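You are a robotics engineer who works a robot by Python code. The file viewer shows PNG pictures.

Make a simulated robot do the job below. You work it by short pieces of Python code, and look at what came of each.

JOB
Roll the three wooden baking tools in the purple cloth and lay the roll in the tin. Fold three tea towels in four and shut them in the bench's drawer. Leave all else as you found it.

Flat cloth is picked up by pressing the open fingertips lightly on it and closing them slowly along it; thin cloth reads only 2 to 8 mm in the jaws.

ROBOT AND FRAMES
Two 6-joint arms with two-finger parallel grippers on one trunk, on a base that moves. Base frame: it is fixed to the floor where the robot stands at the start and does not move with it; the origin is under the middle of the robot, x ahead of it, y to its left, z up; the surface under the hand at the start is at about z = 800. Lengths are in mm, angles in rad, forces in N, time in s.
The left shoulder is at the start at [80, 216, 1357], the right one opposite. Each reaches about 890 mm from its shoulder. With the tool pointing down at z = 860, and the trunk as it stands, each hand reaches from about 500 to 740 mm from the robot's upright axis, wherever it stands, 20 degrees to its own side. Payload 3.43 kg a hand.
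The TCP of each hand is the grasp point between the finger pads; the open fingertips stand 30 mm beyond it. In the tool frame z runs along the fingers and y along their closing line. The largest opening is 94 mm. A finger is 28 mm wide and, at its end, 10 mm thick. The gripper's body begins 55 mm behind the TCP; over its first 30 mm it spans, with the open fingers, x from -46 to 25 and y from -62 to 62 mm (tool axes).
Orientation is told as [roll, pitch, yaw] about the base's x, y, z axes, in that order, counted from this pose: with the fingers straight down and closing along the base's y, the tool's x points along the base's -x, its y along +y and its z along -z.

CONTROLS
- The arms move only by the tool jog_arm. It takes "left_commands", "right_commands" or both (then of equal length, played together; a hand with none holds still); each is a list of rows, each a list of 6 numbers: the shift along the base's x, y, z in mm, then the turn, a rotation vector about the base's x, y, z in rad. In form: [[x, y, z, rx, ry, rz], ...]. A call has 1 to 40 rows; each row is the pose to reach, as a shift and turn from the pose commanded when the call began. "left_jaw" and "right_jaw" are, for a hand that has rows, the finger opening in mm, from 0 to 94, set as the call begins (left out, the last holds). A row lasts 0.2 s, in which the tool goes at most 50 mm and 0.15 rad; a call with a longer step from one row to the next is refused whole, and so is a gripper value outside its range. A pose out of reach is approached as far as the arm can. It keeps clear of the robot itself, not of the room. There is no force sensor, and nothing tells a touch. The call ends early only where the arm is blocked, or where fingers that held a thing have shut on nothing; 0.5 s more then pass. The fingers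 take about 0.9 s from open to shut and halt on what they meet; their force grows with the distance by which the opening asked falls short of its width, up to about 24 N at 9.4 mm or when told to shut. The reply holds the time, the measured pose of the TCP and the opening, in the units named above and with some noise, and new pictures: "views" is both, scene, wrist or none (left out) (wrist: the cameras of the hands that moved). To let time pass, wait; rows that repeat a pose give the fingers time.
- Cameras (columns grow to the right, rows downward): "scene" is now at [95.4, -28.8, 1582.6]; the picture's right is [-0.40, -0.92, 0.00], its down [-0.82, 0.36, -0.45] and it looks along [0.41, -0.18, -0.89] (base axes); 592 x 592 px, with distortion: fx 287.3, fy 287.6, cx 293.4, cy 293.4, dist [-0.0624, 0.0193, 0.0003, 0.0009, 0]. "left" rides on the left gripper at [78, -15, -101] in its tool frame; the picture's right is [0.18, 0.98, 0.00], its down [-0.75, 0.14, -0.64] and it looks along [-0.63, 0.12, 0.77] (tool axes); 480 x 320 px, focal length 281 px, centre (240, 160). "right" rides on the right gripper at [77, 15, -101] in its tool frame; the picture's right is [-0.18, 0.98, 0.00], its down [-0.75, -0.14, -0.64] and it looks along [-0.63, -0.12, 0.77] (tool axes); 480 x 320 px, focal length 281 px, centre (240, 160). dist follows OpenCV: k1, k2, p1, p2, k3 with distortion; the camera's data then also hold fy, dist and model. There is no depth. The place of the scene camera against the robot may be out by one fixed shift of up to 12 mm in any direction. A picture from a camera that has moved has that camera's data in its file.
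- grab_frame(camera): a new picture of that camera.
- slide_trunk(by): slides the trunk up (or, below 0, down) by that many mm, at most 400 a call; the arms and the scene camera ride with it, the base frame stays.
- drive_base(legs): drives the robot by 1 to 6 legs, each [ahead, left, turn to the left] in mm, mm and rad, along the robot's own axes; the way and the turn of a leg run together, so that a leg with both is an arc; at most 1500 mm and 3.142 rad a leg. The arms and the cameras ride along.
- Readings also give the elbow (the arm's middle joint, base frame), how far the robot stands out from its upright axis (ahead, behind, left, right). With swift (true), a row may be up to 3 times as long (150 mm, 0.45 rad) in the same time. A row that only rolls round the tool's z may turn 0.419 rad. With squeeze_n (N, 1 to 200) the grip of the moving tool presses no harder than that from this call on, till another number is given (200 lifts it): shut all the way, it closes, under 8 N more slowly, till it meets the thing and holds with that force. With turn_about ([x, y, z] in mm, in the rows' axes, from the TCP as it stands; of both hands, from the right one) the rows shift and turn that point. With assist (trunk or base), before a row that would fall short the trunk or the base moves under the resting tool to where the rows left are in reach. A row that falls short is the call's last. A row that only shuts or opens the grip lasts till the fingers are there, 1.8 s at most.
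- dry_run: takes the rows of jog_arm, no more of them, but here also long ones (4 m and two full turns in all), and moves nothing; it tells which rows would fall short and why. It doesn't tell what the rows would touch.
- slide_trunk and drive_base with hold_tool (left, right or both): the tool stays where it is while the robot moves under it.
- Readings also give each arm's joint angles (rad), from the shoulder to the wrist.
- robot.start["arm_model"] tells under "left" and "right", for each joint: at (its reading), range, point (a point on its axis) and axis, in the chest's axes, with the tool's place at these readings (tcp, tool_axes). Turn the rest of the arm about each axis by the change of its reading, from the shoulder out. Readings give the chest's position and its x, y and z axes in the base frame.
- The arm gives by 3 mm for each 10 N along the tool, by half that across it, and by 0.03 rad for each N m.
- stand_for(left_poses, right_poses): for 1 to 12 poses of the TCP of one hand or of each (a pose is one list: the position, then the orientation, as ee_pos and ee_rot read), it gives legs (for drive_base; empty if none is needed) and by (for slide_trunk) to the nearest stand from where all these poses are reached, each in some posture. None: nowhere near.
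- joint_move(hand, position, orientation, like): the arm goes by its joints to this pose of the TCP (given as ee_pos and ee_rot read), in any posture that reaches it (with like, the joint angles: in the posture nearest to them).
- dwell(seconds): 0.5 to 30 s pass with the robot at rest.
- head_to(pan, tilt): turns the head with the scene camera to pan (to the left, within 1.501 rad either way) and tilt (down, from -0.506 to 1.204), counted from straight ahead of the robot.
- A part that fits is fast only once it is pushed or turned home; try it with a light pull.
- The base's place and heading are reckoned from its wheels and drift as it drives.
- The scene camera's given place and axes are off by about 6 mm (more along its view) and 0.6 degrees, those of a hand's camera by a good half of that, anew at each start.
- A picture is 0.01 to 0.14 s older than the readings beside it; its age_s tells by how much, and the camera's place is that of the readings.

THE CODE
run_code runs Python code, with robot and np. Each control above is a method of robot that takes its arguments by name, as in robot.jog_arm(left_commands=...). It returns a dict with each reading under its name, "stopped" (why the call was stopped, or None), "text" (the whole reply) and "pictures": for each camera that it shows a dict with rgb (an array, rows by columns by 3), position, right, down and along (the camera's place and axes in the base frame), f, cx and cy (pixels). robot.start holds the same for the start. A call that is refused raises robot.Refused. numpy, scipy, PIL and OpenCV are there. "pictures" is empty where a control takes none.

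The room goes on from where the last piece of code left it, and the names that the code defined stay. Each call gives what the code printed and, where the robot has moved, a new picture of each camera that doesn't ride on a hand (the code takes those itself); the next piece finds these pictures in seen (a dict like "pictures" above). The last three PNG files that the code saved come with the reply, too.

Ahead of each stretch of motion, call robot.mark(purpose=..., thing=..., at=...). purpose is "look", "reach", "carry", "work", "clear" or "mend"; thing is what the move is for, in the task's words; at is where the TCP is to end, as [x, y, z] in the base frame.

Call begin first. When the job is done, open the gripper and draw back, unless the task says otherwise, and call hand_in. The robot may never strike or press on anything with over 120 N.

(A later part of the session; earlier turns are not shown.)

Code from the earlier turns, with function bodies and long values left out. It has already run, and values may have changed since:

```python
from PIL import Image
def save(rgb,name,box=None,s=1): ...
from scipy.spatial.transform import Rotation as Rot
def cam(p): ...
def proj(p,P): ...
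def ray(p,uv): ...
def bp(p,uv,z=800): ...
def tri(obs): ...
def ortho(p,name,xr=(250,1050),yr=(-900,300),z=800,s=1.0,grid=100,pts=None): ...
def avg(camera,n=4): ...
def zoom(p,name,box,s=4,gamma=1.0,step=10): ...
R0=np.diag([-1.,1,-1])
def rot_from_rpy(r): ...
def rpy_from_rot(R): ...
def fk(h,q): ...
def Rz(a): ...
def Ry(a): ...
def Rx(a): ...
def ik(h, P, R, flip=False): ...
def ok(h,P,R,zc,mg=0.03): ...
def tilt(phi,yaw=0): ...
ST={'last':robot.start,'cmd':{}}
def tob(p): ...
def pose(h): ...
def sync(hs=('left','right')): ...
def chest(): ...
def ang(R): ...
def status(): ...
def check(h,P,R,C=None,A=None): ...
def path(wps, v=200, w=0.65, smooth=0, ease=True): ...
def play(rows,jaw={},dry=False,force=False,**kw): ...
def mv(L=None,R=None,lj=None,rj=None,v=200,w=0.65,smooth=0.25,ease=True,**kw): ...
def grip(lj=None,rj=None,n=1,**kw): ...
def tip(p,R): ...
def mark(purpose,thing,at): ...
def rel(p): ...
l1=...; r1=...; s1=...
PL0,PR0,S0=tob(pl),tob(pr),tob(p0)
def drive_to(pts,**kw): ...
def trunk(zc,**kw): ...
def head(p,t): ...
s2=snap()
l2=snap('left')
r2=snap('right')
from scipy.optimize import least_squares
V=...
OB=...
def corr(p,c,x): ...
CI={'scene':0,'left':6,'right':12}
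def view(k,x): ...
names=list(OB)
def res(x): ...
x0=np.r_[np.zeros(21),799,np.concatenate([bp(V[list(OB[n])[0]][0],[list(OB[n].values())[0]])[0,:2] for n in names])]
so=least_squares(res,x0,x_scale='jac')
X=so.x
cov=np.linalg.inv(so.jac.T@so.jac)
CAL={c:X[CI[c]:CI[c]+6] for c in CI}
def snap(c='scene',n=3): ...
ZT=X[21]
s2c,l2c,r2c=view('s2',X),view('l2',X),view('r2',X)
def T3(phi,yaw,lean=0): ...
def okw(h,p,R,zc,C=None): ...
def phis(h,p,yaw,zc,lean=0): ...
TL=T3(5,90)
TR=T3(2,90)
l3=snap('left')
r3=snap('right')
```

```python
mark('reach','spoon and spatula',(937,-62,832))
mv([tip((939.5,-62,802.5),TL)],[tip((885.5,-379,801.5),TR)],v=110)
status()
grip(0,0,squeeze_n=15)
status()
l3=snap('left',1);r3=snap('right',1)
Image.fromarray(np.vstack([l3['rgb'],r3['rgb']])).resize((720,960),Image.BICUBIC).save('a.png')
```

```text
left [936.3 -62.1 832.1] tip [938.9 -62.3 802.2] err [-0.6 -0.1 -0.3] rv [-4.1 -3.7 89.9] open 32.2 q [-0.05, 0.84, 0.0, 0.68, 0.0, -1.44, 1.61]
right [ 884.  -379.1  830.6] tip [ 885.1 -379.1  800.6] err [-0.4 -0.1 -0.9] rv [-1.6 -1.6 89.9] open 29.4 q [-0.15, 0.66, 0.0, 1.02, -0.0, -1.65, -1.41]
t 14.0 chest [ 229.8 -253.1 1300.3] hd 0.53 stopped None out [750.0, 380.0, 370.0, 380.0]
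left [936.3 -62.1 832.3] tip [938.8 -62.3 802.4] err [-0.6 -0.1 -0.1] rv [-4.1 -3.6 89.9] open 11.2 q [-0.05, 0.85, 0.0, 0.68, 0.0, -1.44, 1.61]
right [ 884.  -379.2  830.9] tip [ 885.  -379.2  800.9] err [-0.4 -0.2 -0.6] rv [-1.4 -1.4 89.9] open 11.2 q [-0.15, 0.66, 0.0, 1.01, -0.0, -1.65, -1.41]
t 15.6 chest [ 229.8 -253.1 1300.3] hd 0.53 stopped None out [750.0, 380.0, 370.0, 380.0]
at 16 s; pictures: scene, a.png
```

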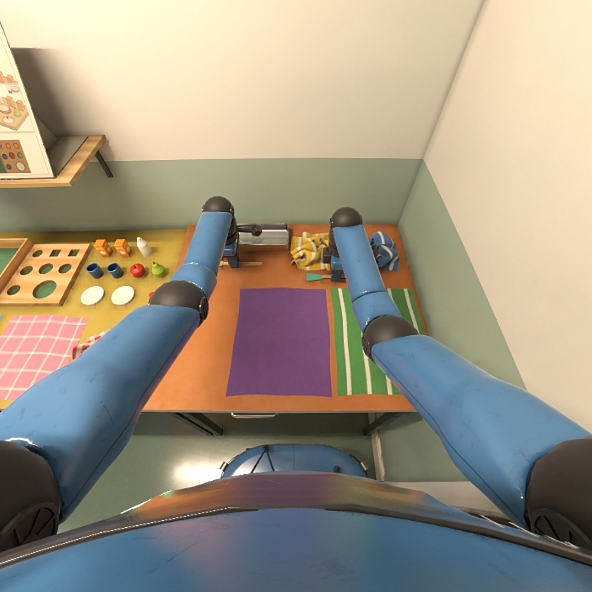

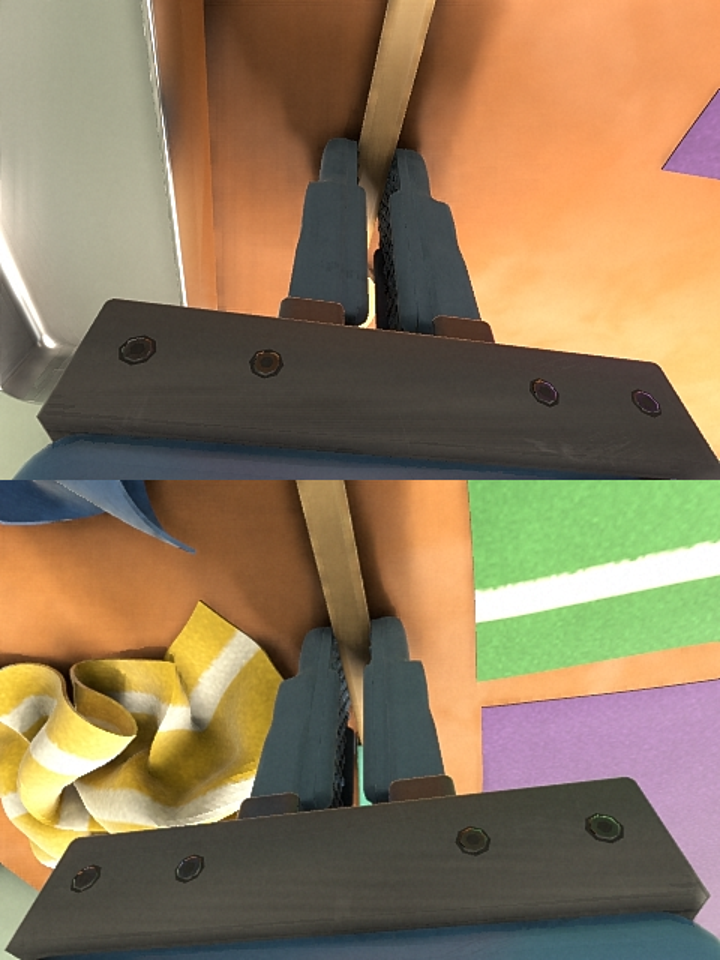

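```python
mark('carry','spatula',(724,-215,833))
L=[tip((930,-58,850),T3(7,85)),tip((860,-25,875),T3(8,0)),tip((810,-10,875),T3(6,-60)),tip((780,-20,865),T3(5,-90))]
R=[tip((878,-372,850),TR),tip((770,-262,860),T3(3,90)),tip((725,-217,835),TR),tip((725,-216,803.5),TR)]
mv(L,R,v=[130,200,200,90],w=0.74)
grip(rj=24,n=2)
status()
mark('carry','spoon',(747,-213,834))
TL2=T3(5,-90)
L=[tip((778,-35,863),TL2),tip((755,-170,850),TL2),tip((750,-213,830),TL2)]
R=[tip((725,-222,850),T3(4,90)),tip((770,-380,870),T3(4,90)),tip((800,-430,870),T3(4,90))]
mv(L,R,v=200)
status()
l3=snap('left');r3=snap('right')
ortho(l3,'l.png',xr=(660,860),yr=(-360,-110),z=810,s=4,grid=20)
Image.fromarray(np.vstack([l3['rgb'],r3['rgb']])).resize((720,960),Image.BICUBIC).save('a.png')
```

```text
CHECK [('left', 23, 'j6=-2.00'), ('left', 24, 'j6=-2.01')] ('left', 24, 'j6=-2.01') 2
Traceback (most recent call last):
  File "code15", line 5, in <module>
    mv(L,R,v=[130,200,200,90],w=0.74)
    ~~^^^^^^^^^^^^^^^^^^^^^^^^^^^^^^^
  File "code6", line 86, in mv
    return play(path(wps,v,w,smooth,ease),jaw,**kw)
  File "code6", line 66, in play
    if not force and not dry: raise Exception('check failed')
                              ^^^^^^^^^^^^^^^^^^^^^^^^^^^^^^^
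Exception: check failed
at 16 s; pictures: none, as the robot has not moved
```

```python
mark('carry','spatula',(724,-215,833))
L=[tip((930,-58,850),T3(7,85)),tip((860,-25,870),T3(8,0)),tip((815,-10,865),T3(9,-60)),tip((790,-20,855),T3(9,-90))]
R=[tip((878,-372,850),TR),tip((770,-262,850),T3(5,90)),tip((725,-217,830),T3(4,90)),tip((725,-216,803.5),TR)]
mv(L,R,v=[130,200,200,90],w=0.74)
grip(rj=24,n=2)
status()
mark('carry','spoon',(747,-213,834))
TL2=T3(5,-90)
L=[tip((788,-35,853),T3(9,-90)),tip((755,-170,845),T3(6,-90)),tip((750,-213,830),TL2)]
R=[tip((725,-222,840),T3(6,90)),tip((770,-380,860),T3(10,90)),tip((800,-430,860),T3(10,90))]
mv(L,R,v=200)
status()
l3=snap('left');r3=snap('right')
ortho(l3,'l.png',xr=(660,860),yr=(-360,-110),z=810,s=4,grid=20)
Image.fromarray(np.vstack([l3['rgb'],r3['rgb']])).resize((720,960),Image.BICUBIC).save('a.png')
```

```text
left [785.  -19.8 884.5] tip [789.6 -19.9 854.9] err [-0.3  0.2 -0.1] rv [  6.8  -7.  -89.6] open 11.2 q [0.03, 0.32, 0.0, 1.75, 0.01, -1.92, -1.6]
right [ 723.  -216.1  832.7] tip [ 723.9 -216.1  802.7] err [-0.9 -0.1 -0.8] rv [-1.4 -1.3 89.8] open 24.4 q [-0.55, 0.36, 0.0, 1.52, -0.02, -1.86, -1.02]
t 21.9 chest [ 229.8 -253.1 1300.2] hd 0.53 stopped None out [600.0, 380.0, 370.0, 380.0]
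left [ 747.5 -213.2  859.5] tip [ 750.1 -213.1  829.6] err [ 0.1 -0.2 -0.4] rv [  4.1  -3.7 -89.7] open 11.2 q [-0.41, 0.33, 0.0, 1.66, -0.04, -1.91, -1.18]
right [ 794.8 -429.7  888.8] tip [ 799.9 -429.7  859.2] err [-0.   0.3 -0.7] rv [-7.6 -7.8 89.8] open 24.4 q [-0.08, 0.33, 0.0, 1.74, -0.01, -1.9, -1.49]
t 24.2 chest [ 230.1 -252.9 1300.3] hd 0.53 stopped None out [600.0, 380.0, 370.0, 380.0]
at 24 s; pictures: scene, l.png, a.png
```

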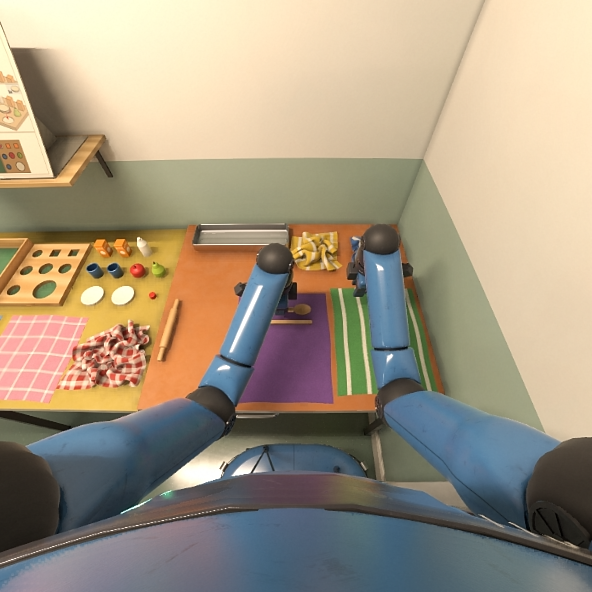

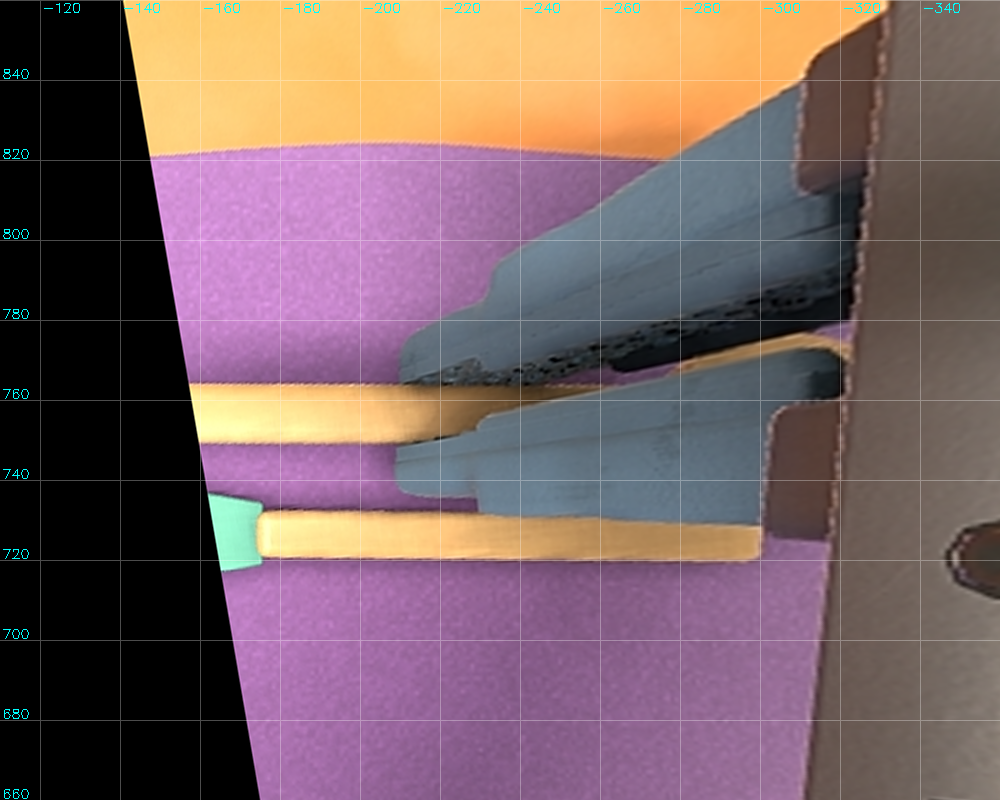

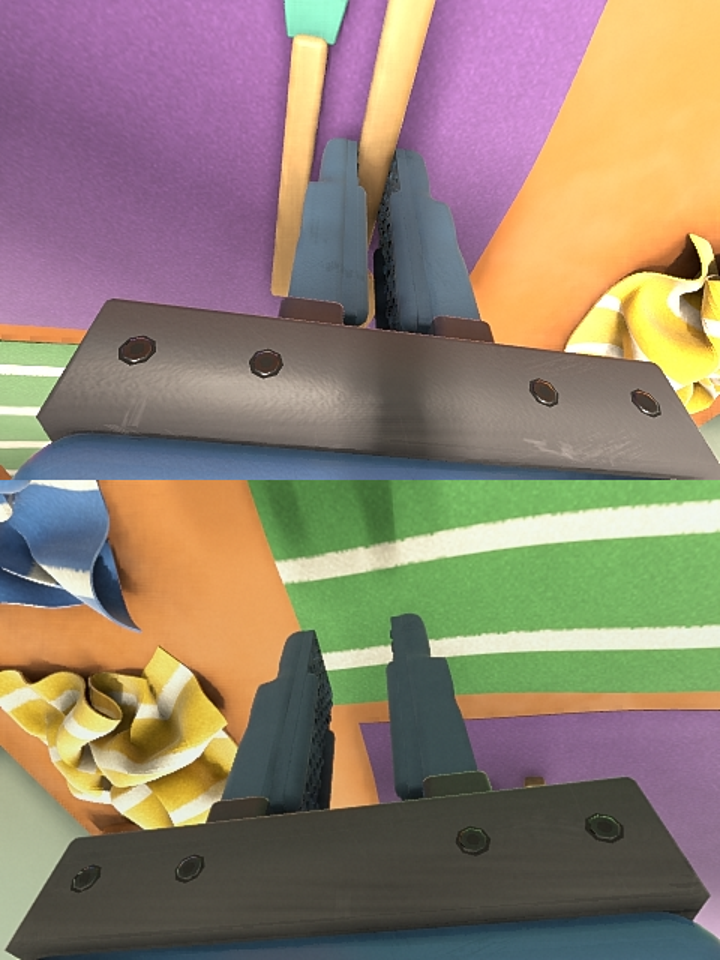

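```python
s3=snap()
ortho(s3,'o.png',xr=(460,1150),yr=(-650,150),z=ZT+1,s=1.5,grid=50)
ortho(r3,'r.png',xr=(660,1100),yr=(-520,-200),z=ZT+1,s=2.5,grid=50)
print(ST['last']['text'])
```

```text
clock: 24.2
left_ee_pos: [700.9, -336.1, 859.5]
left_ee_rot: [0.087, 0.004, -1.735]
left_opening: 11.2
left_joint angles: [-0.408, 0.33, 0.0, 1.658, -0.04, -1.909, -1.182]
left_elbow: [425.0, -170.0, 969.0]
right_ee_pos: [711.0, -557.5, 888.8]
right_ee_rot: [-0.171, -0.002, 1.402]
right_opening: 24.4
right_joint angles: [-0.075, 0.333, 0.0, 1.742, -0.014, -1.904, -1.492]
right_elbow: [381.0, -527.0, 970.0]
left joints allow a turn about the tool's z of: [1.745, -4.189]
right joints allow a turn about the tool's z of: [4.363, -1.396]
trunk travel left (down, up): [-632.0, 208.0]
robot x, y, heading: [181.9, -287.2, -0.163]
stands out: [600.0, 380.0, 370.0, 380.0]
chest position: [184.2, -288.1, 1300.3]
chest axes: [[0.9872, -0.1594, -0.0003], [0.1594, 0.9872, -0.0002], [0.0003, 0.0001, 1.0]]
head pan, tilt: [0.0, 0.977]
at 24 s; pictures: o.png, r.png
```

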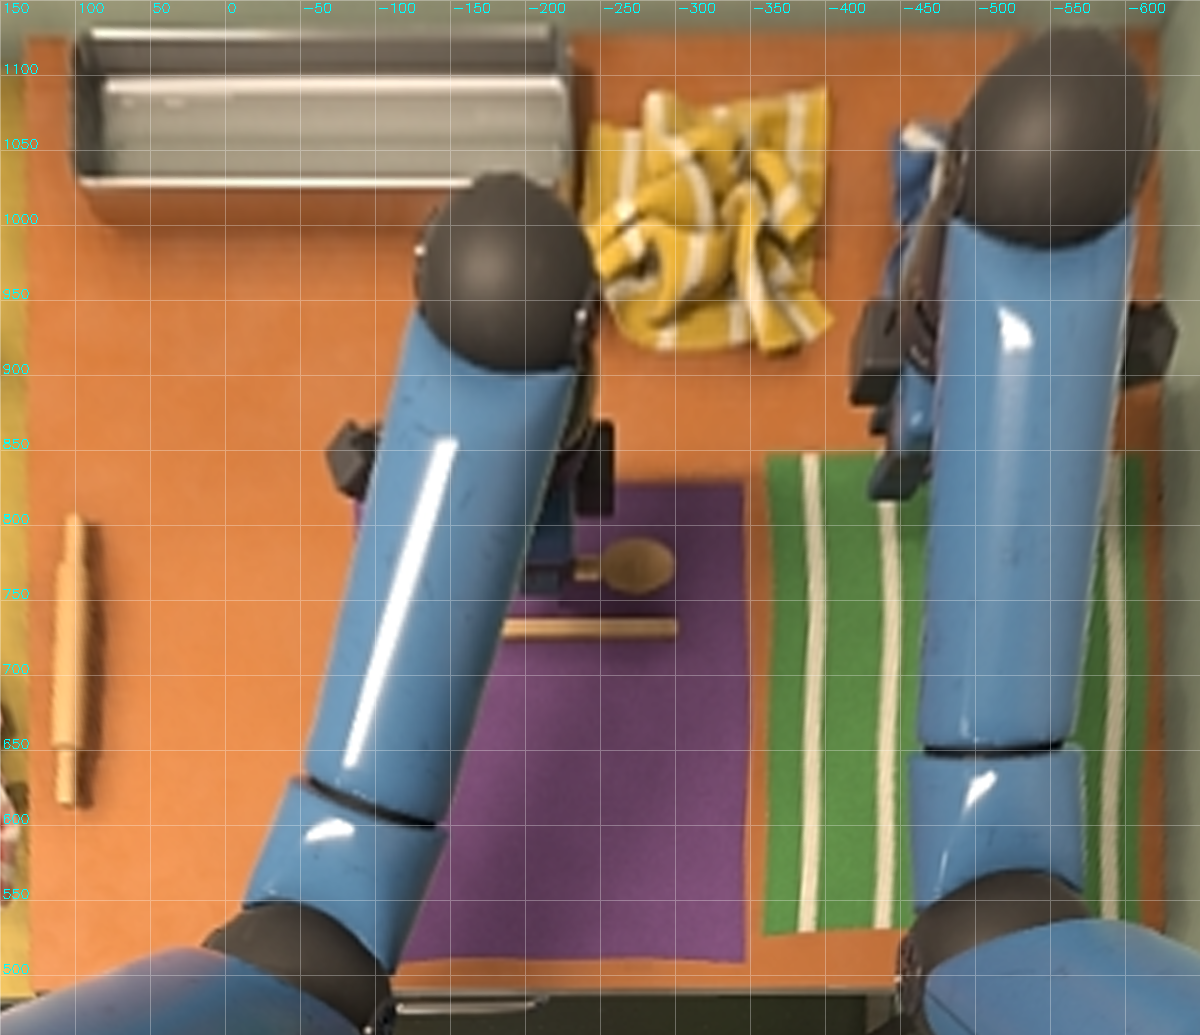

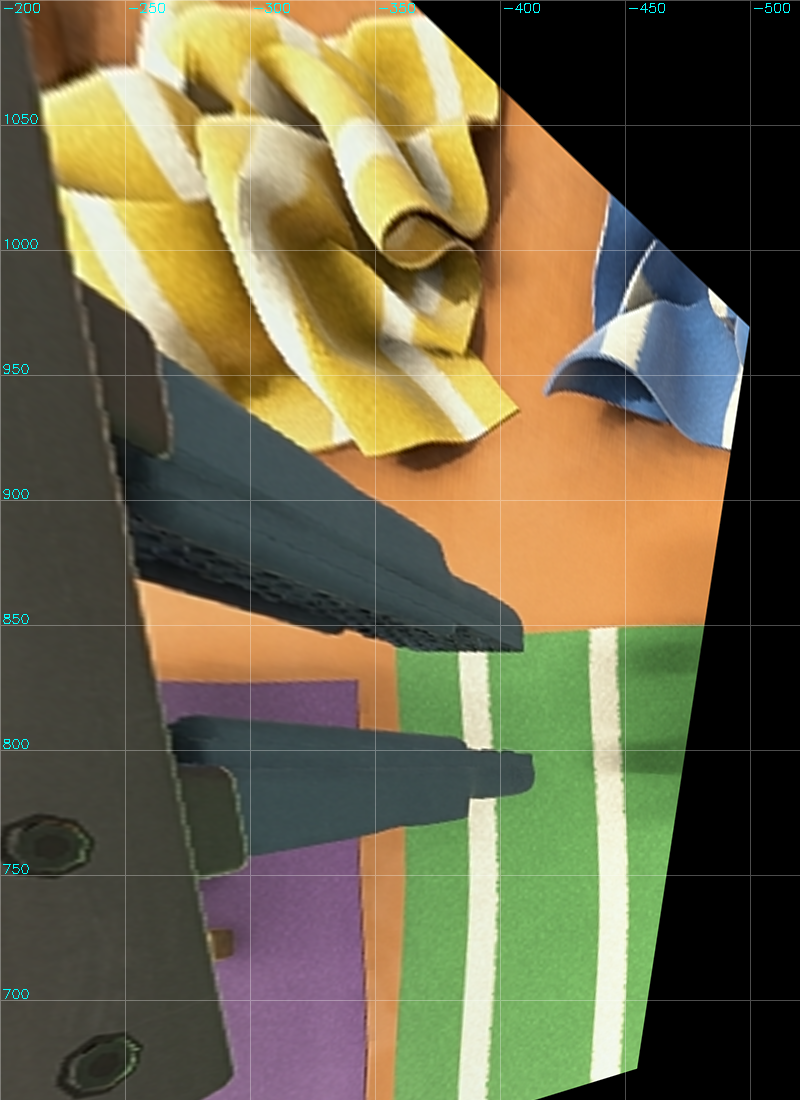

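```python
mark('carry','spoon',(698,-211,836))
TL2=T3(5,-90)
mv([tip((702,-211,828),TL2),tip((700.5,-211,806),TL2)],v=[120,70])
s4=snap(n=1);l4=snap('left',1)
grip(lj=17,n=2)
status()
l5=snap('left',1)
mark('reach','rolling pin',(698,99,870))
TP=T3(12,0)
mv([tip((700,-211,832),T3(7,-90))],v=120)
mv([tip((700,-100,860),T3(14,-55)),tip((705,99,850),T3(14,0))],lj=45,v=230,w=0.74)
status()
s3=snap();l3=snap('left')
ortho(s3,'o.png',xr=(460,900),yr=(-400,150),z=ZT+5,s=2,grid=50)
ortho(l3,'l.png',xr=(600,860),yr=(0,200),z=808,s=3,grid=20)
Image.fromarray(np.vstack([l4['rgb'],l5['rgb']])).resize((720,960),Image.BICUBIC).save('a.png')
```

```text
left [ 697.3 -211.4  835.3] tip [ 699.9 -211.3  805.4] err [-0.6 -0.4 -0.6] rv [  4.1  -3.7 -89.7] open 17.4 q [-0.45, 0.19, 0.0, 1.78, -0.04, -1.89, -1.14]
right [ 794.2 -429.9  888.8] tip [ 799.3 -429.9  859.2] err [-0.6  0.1 -0.7] rv [-7.7 -7.7 89.8] open 24.4 q [-0.08, 0.33, 0.0, 1.74, -0.02, -1.9, -1.49]
t 26.5 chest [ 230.  -253.2 1300.3] hd 0.53 stopped None out [600.0, 380.0, 370.0, 380.0]
left [697.2  98.9 878.9] tip [704.4  98.8 849.8] err [-0.5 -0.1 -0.2] rv [ -0.1 -13.8   0. ] open 45.4 q [0.37, 0.11, 0.0, 2.01, 0.1, -1.89, -0.34]
right [ 794.1 -430.   888.9] tip [ 799.3 -430.   859.3] err [-0.7 -0.  -0.6] rv [-7.8 -7.8 89.8] open 24.4 q [-0.08, 0.33, 0.0, 1.74, -0.02, -1.9, -1.49]
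t 30.5 chest [ 229.9 -253.3 1300.3] hd 0.53 stopped None out [600.0, 380.0, 400.0, 380.0]
at 30 s; pictures: scene, o.png, l.png, a.png
```

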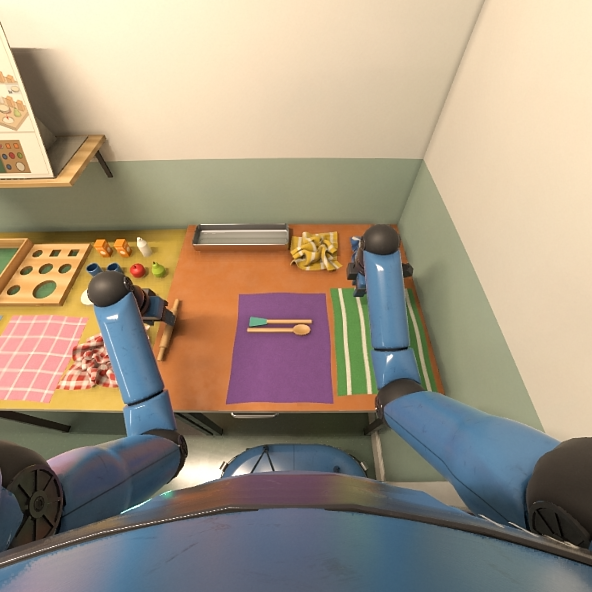

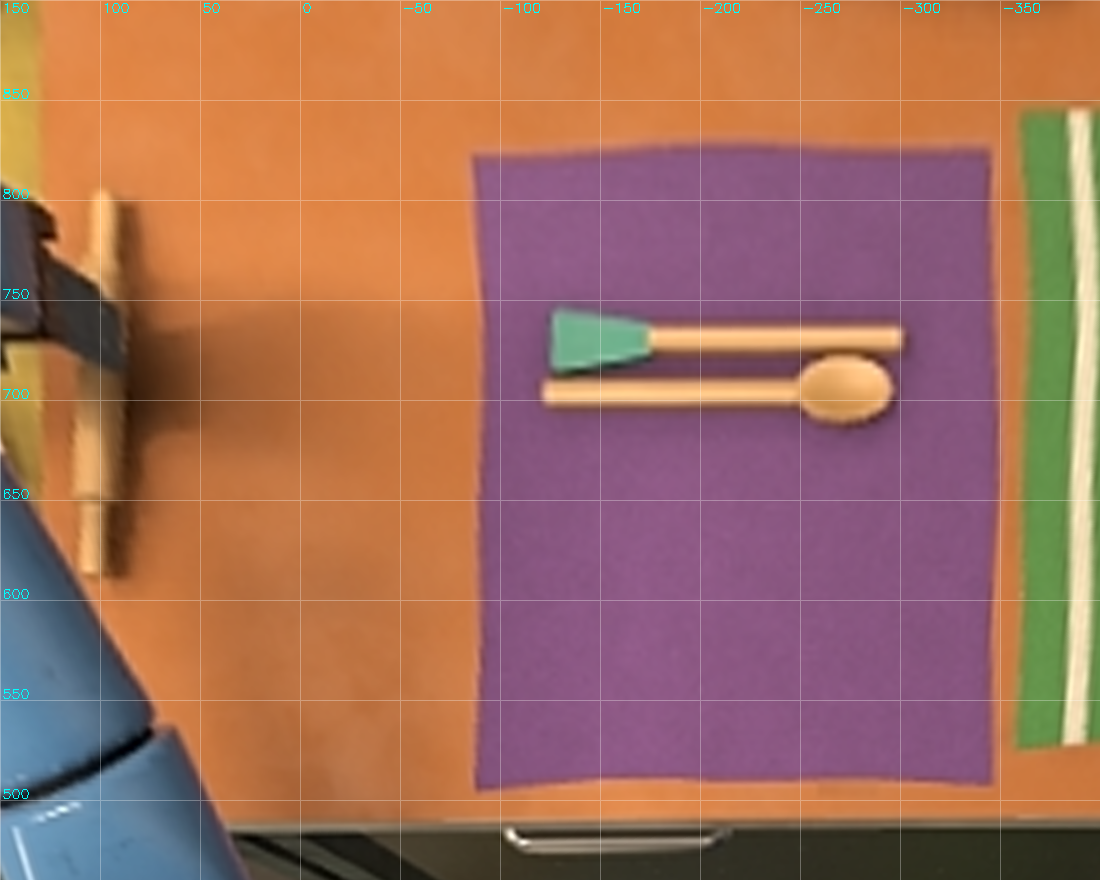

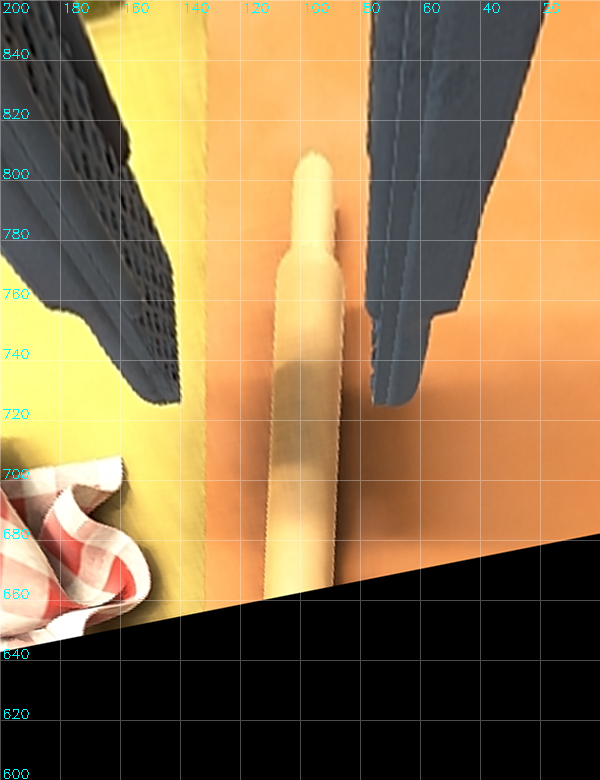

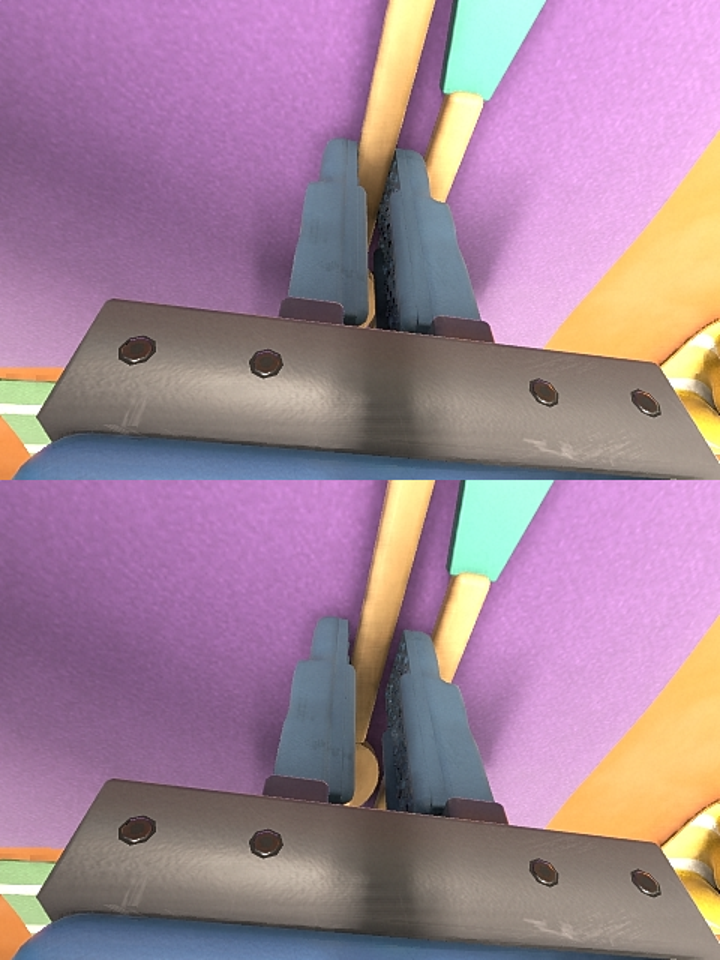

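```python
TP=Rz(np.radians(-2))@T3(14,0)
mark('reach','rolling pin',(699,99,833))
mv([tip((706,99.3,804),TP)],v=110)
grip(lj=0,squeeze_n=15)
status()
TQ=Ry(-np.radians(6))@Rz(np.radians(-88))@TP
mark('carry','rolling pin',(710,-203,860))
mv([tip((708,90,835),Ry(-0.05)@TP),tip((714,-100,850),Ry(-0.17)@Rz(np.radians(-60))@TP),tip((713,-210,834),TQ)],v=[120,220,200],w=0.7)
status()
l3=snap('left')
ortho(l3,'l.png',xr=(640,800),yr=(-340,-110),z=812,s=4,grid=20)
zoom(l3,'a.png',(0,0,480,320),2.4,step=20)
```

```text
left [698.4  99.7 832.7] tip [705.6  99.5 803.6] err [-0.4  0.1 -0.4] rv [ -0.2 -14.   -1.8] open 22.1 q [0.38, 0.07, 0.0, 1.91, 0.1, -1.75, -0.39]
right [ 794.1 -430.   888.9] tip [ 799.3 -429.9  859.3] err [-0.7  0.  -0.6] rv [-7.8 -7.8 89.8] open 24.4 q [-0.08, 0.33, 0.0, 1.74, -0.02, -1.9, -1.49]
t 33.1 chest [ 229.8 -253.2 1300.3] hd 0.53 stopped None out [600.0, 380.0, 400.0, 380.0]
left [ 709.6 -202.6  862.5] tip [ 712.6 -209.9  833.6] err [-0.4  0.1 -0.4] rv [ -6.4 -15.7 -90. ] open 22.1 q [-0.3, 0.17, 0.0, 1.87, 0.21, -1.86, -1.2]
right [ 794.1 -429.9  888.9] tip [ 799.2 -429.8  859.3] err [-0.7  0.1 -0.6] rv [-7.8 -7.8 89.8] open 24.4 q [-0.08, 0.33, 0.0, 1.74, -0.02, -1.9, -1.49]
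t 36.5 chest [ 229.8 -253.  1300.3] hd 0.53 stopped None out [600.0, 380.0, 370.0, 380.0]
at 37 s; pictures: scene, l.png, a.png
```

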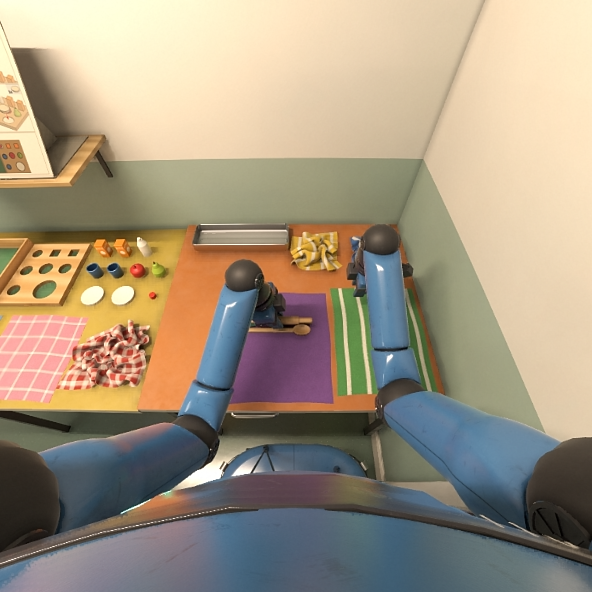

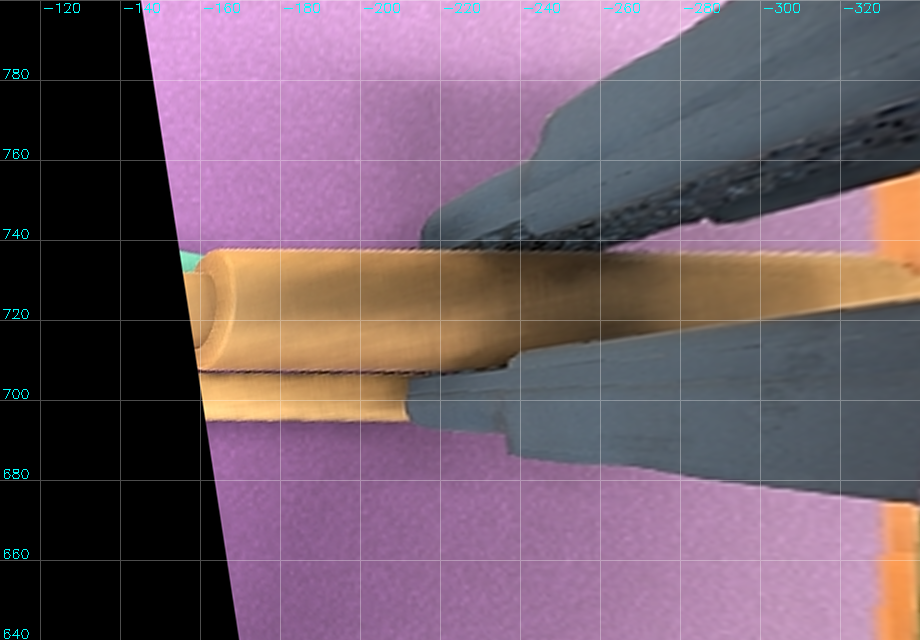

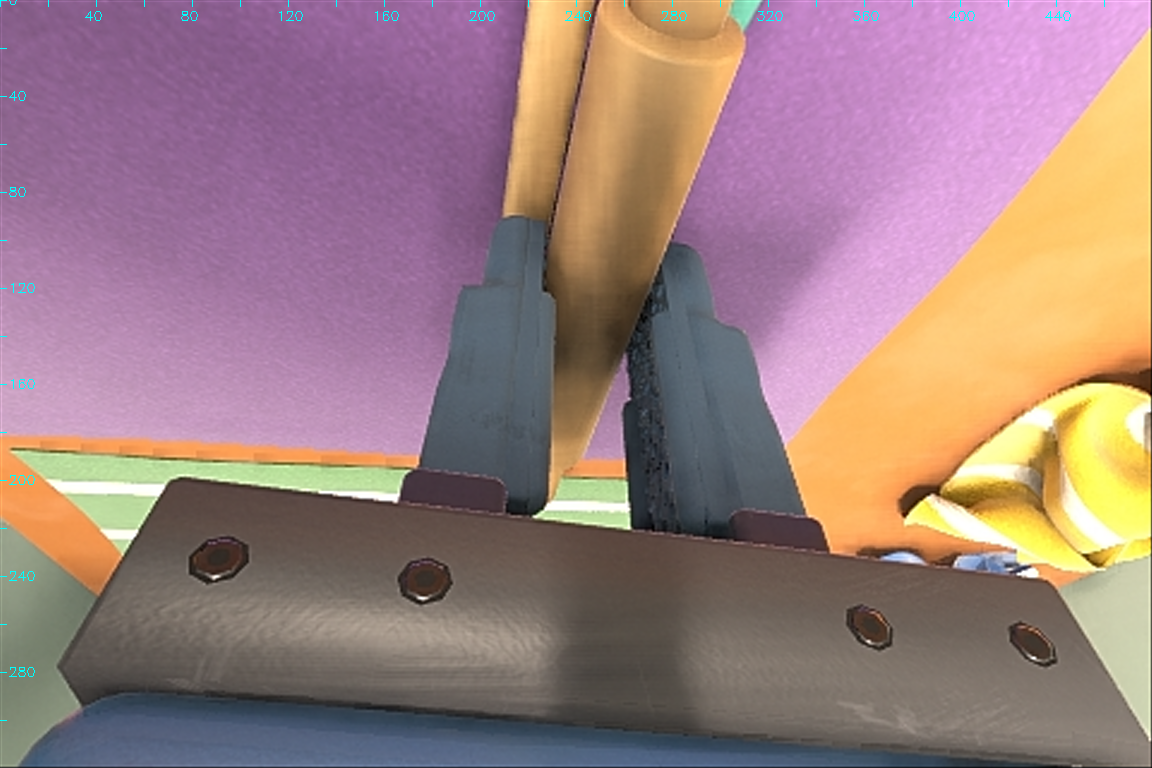

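```python
mark('carry','rolling pin',(711,-203,849))
mv([tip((714,-210,819.5),TQ)],v=70)
grip(lj=32,n=2)
mark('reach','purple cloth',(804,-103,850))
trunk(1400)
VL=T3(0,-90);VR=T3(0,90)
mv([tip((790,-110,870),T3(2,-90)),tip((803,-103,825),VL)],[tip((805,-345,880),T3(3,90)),tip((805,-327,825),VR)],lj=32,rj=32,v=[200,130])
status()
s3=snap();l3=snap('left');r3=snap('right')
a=ortho(l3,'l.png',xr=(660,860),yr=(-330,-60),z=799,s=4,grid=20)
b=ortho(r3,'r.png',xr=(660,860),yr=(-370,-100),z=799,s=4,grid=20)
ortho(s3,'o.png',xr=(460,900),yr=(-400,-20),z=ZT+15,s=2,grid=50)
```

```text
left [ 802.9 -102.8  856.1] tip [ 803.  -102.6  826.1] err [-0.1  0.2  1.1] rv [  0.5  -0.  -90.2] open 31.9 q [-0.14, 0.41, 0.0, 1.21, -0.01, -1.62, -1.44]
right [ 804.8 -327.2  855.7] tip [ 804.9 -327.3  825.7] err [-0.2 -0.2  0.7] rv [-0.3  0.1 89.8] open 32.2 q [-0.27, 0.46, 0.0, 1.13, -0.0, -1.59, -1.29]
t 42.5 chest [ 230.1 -253.3 1399.1] hd 0.53 stopped None out [620.0, 380.0, 370.0, 380.0]
at 42 s; pictures: scene, l.png, r.png, o.png
```

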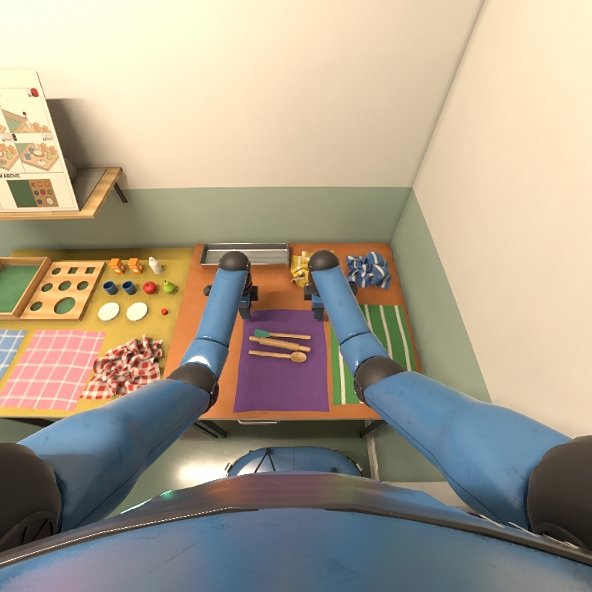

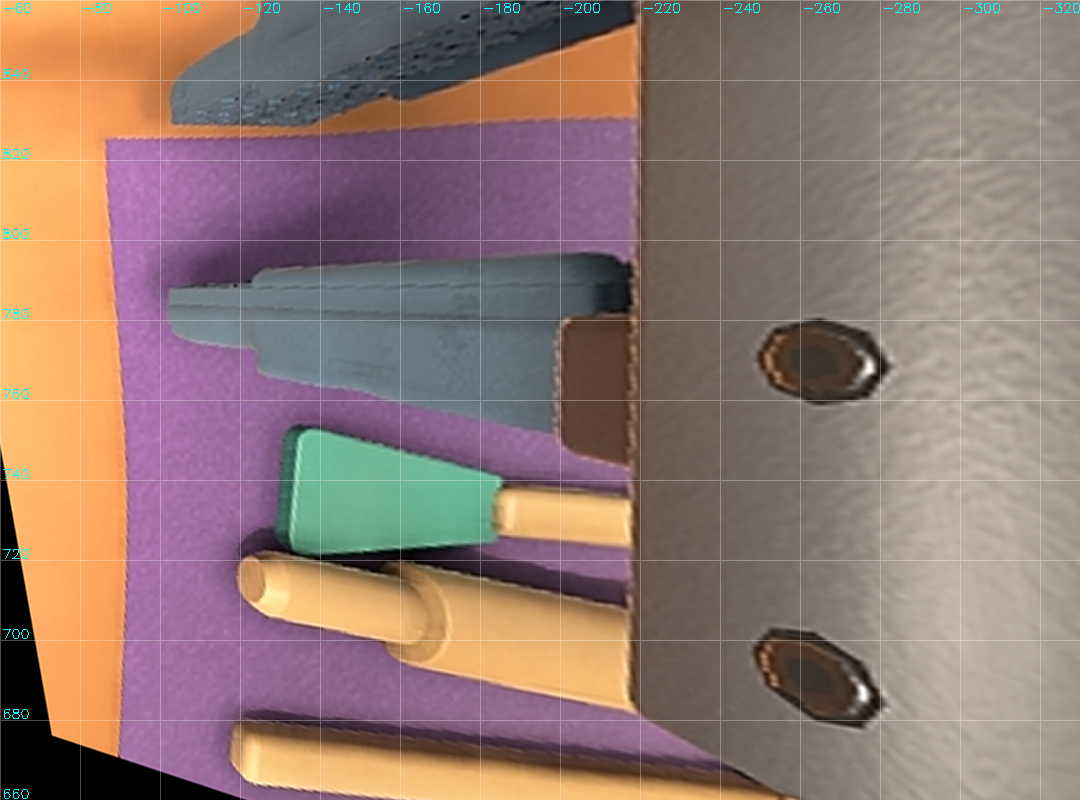

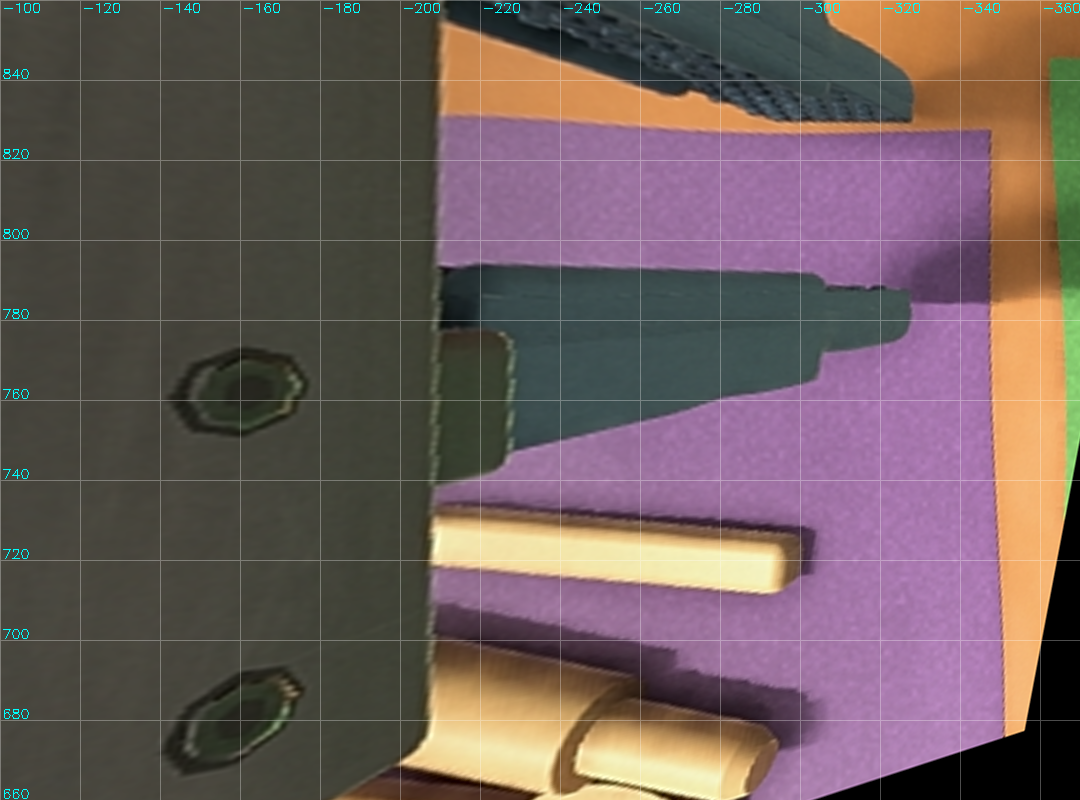

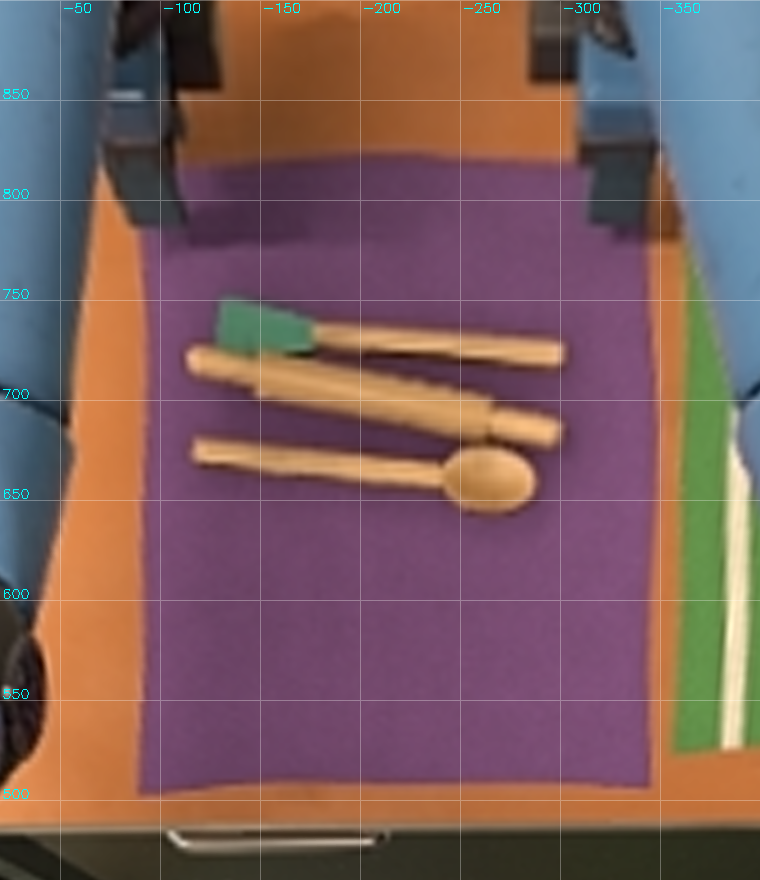

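```python
mark('reach','purple cloth',(803,-103,827))
mv([tip((803,-103,803),VL),tip((803,-103,797),VL)],[tip((805,-330,803),VR),tip((805,-330,797),VR)],v=[70,20],smooth=0)
status()
l3=snap('left',1);r3=snap('right',1)
Image.fromarray(np.vstack([l3['rgb'],r3['rgb']])).resize((960,1280),Image.BICUBIC).save('a.png')
```

```text
left [ 803.  -102.7  831.2] tip [ 803.2 -102.5  801.2] err [-0.   0.3  4.2] rv [  0.5  -0.1 -90.2] open 32.2 q [-0.14, 0.43, 0.0, 1.11, -0.01, -1.53, -1.44]
right [ 805.  -329.6  831.1] tip [ 805.2 -329.7  801.1] err [0.  0.4 4.1] rv [-0.4  0.  89.8] open 32.2 q [-0.27, 0.48, 0.0, 1.03, -0.0, -1.5, -1.29]
t 43.7 chest [ 228.2 -253.3 1399.3] hd 0.53 stopped None out [620.0, 380.0, 370.0, 380.0]
at 44 s; pictures: scene, a.png
```

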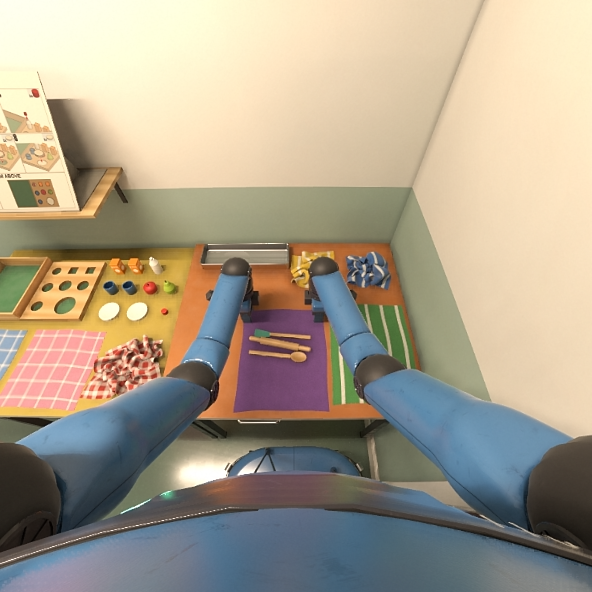

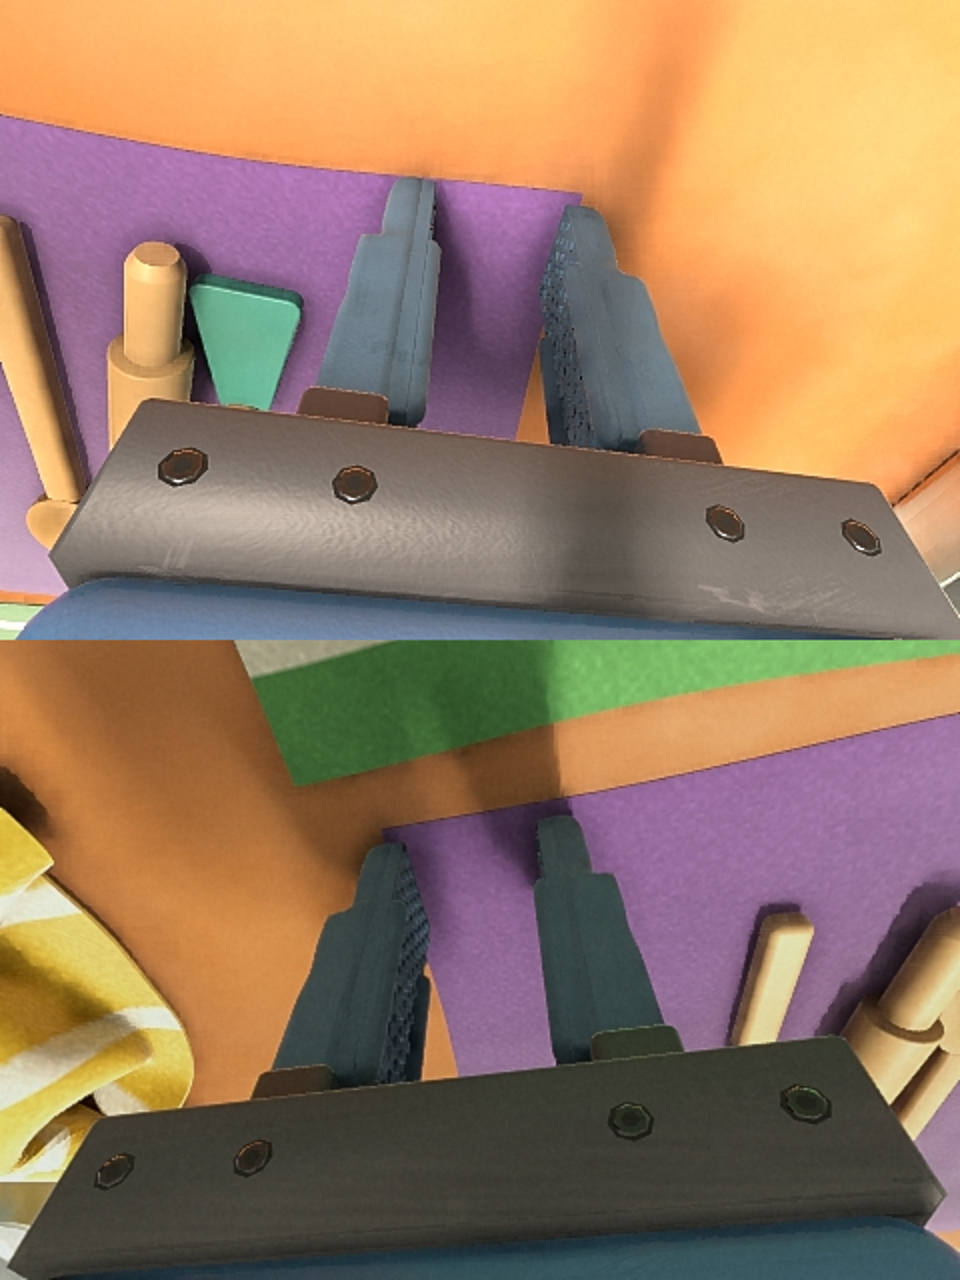

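```python
mark('work','purple cloth',(803,-103,829))
play({'left':[tip((803,-103,798.5),VL)]*6,'right':[tip((805,-330,798.5),VR)]*6},{'left':0,'right':0},squeeze_n=7)
status()
l3=snap('left',1);r3=snap('right',1)
Image.fromarray(np.vstack([l3['rgb'],r3['rgb']])).resize((960,1280),Image.BICUBIC).save('a.png')
```

```text
left [ 803.2 -103.2  831.2] tip [ 803.3 -103.1  801.2] err [ 0.2 -0.2  2.7] rv [  0.4   0.1 -90.2] open 8.1 q [-0.14, 0.43, 0.0, 1.11, -0.0, -1.53, -1.44]
right [ 804.2 -329.8  831.1] tip [ 804.3 -329.9  801.1] err [-0.8  0.2  2.6] rv [-0.4 -0.  89.9] open 8.1 q [-0.27, 0.47, 0.0, 1.04, -0.0, -1.51, -1.29]
t 45.8 chest [ 229.3 -253.2 1399.1] hd 0.53 stopped None out [620.0, 380.0, 370.0, 380.0]
at 46 s; pictures: scene, a.png
```

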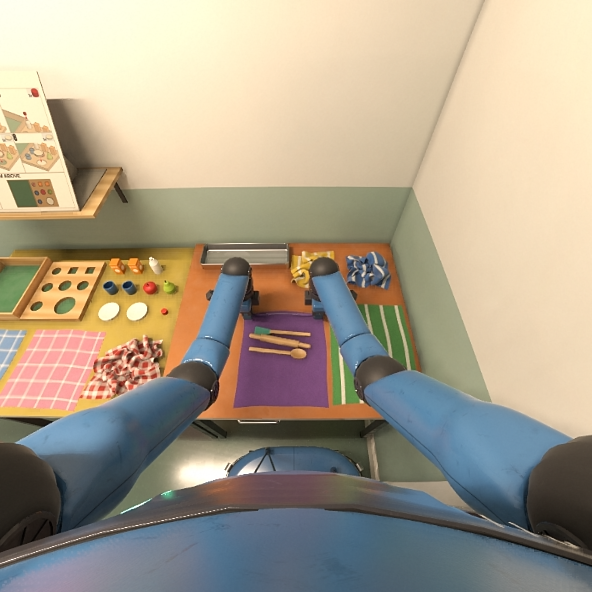

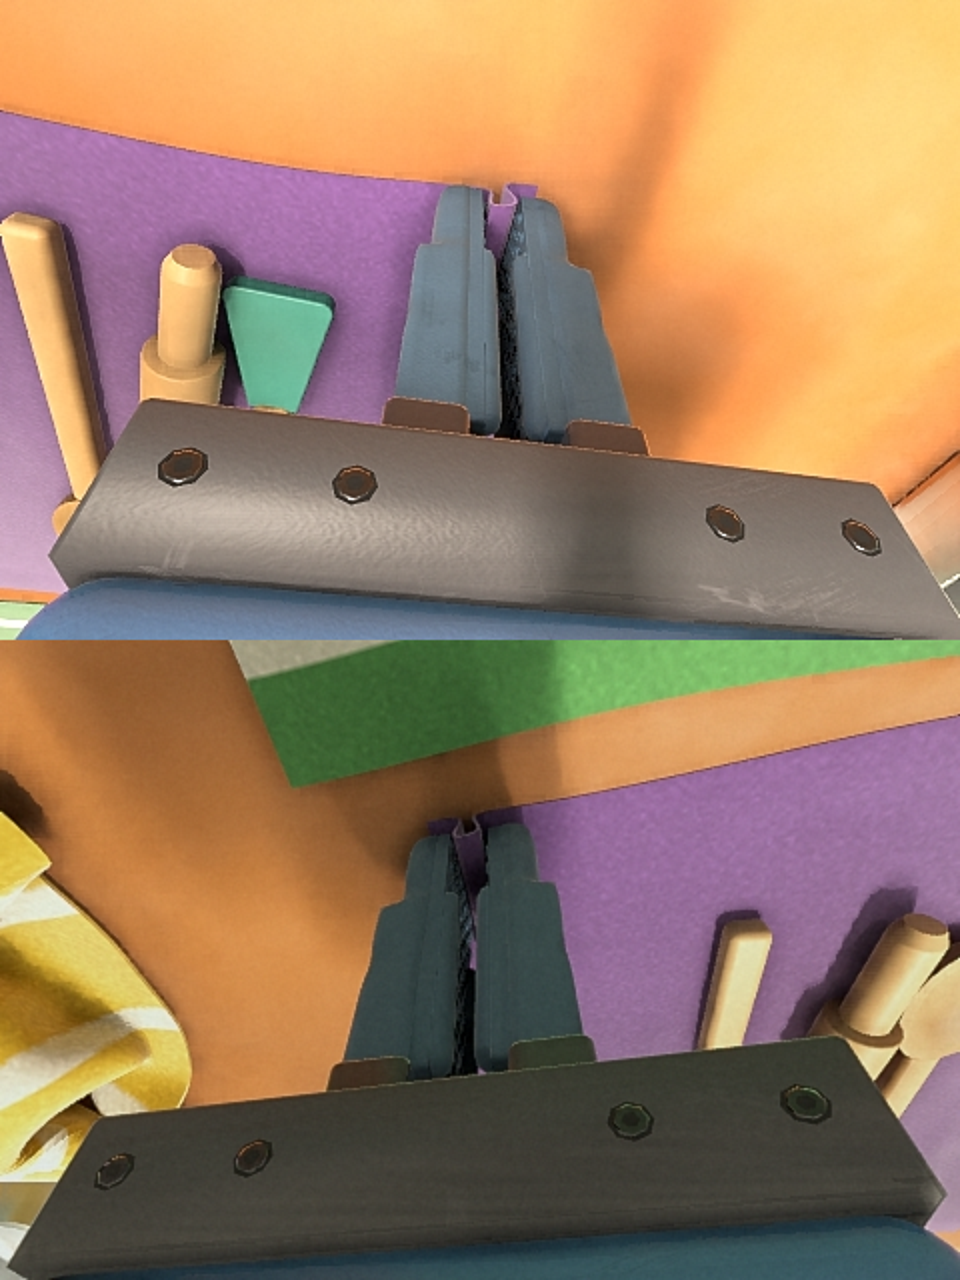

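```python
def both(pts,vl,vr,yl=-90,yr=90,lean=0):
    return [tip((u,vl,z),T3(f,yl,-lean)) for u,z,f in pts],[tip((u,vr,z),T3(f,yr,lean)) for u,z,f in pts]
play({'left':[tip((803,-103,801),VL)],'right':[tip((805,-330,801),VR)]},{'left':0,'right':0},squeeze_n=20)
print(ST['last']['left_opening'],ST['last']['right_opening'])
mark('work','purple cloth',(690,-103,875))
L,R=both([(794,825,4),(765,852,14),(725,860,26),(695,852,35)],-103,-330)
mv(L,R,v=90,smooth=0.2)
status()
def look(name='a.png',hs=('left','right'),s=1.6):
    global l3,r3
    l3=snap('left',1);r3=snap('right',1)
    ims=[{'left':l3,'right':r3}[h]['rgb'][::-1,::-1] for h in hs]
    im=np.hstack(ims);Image.fromarray(im).resize((int(im.shape[1]*s),int(im.shape[0]*s)),Image.BICUBIC).save(name)
look()
s3=snap();ortho(s3,'o.png',xr=(460,900),yr=(-420,-20),z=810,s=2,grid=50)
```

```text
7.0 7.3
left [ 677.4 -103.2  877.4] tip [ 694.7 -103.1  852.9] err [-0.4 -0.2  0.8] rv [ 27.7 -27.4 -86.8] open 7.0 q [-0.27, -0.27, 0.0, 1.97, -0.17, -1.11, -1.28]
right [ 677.4 -330.5  877.9] tip [ 694.7 -330.5  853.4] err [-0.4 -0.5  1.3] rv [-27.5 -27.6  86.8] open 7.3 q [-0.5, -0.2, 0.0, 1.92, -0.31, -1.18, -1.02]
t 48.8 chest [ 230.4 -253.2 1399.1] hd 0.53 stopped None out [480.0, 380.0, 370.0, 380.0]
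at 49 s; pictures: scene, a.png, o.png
```

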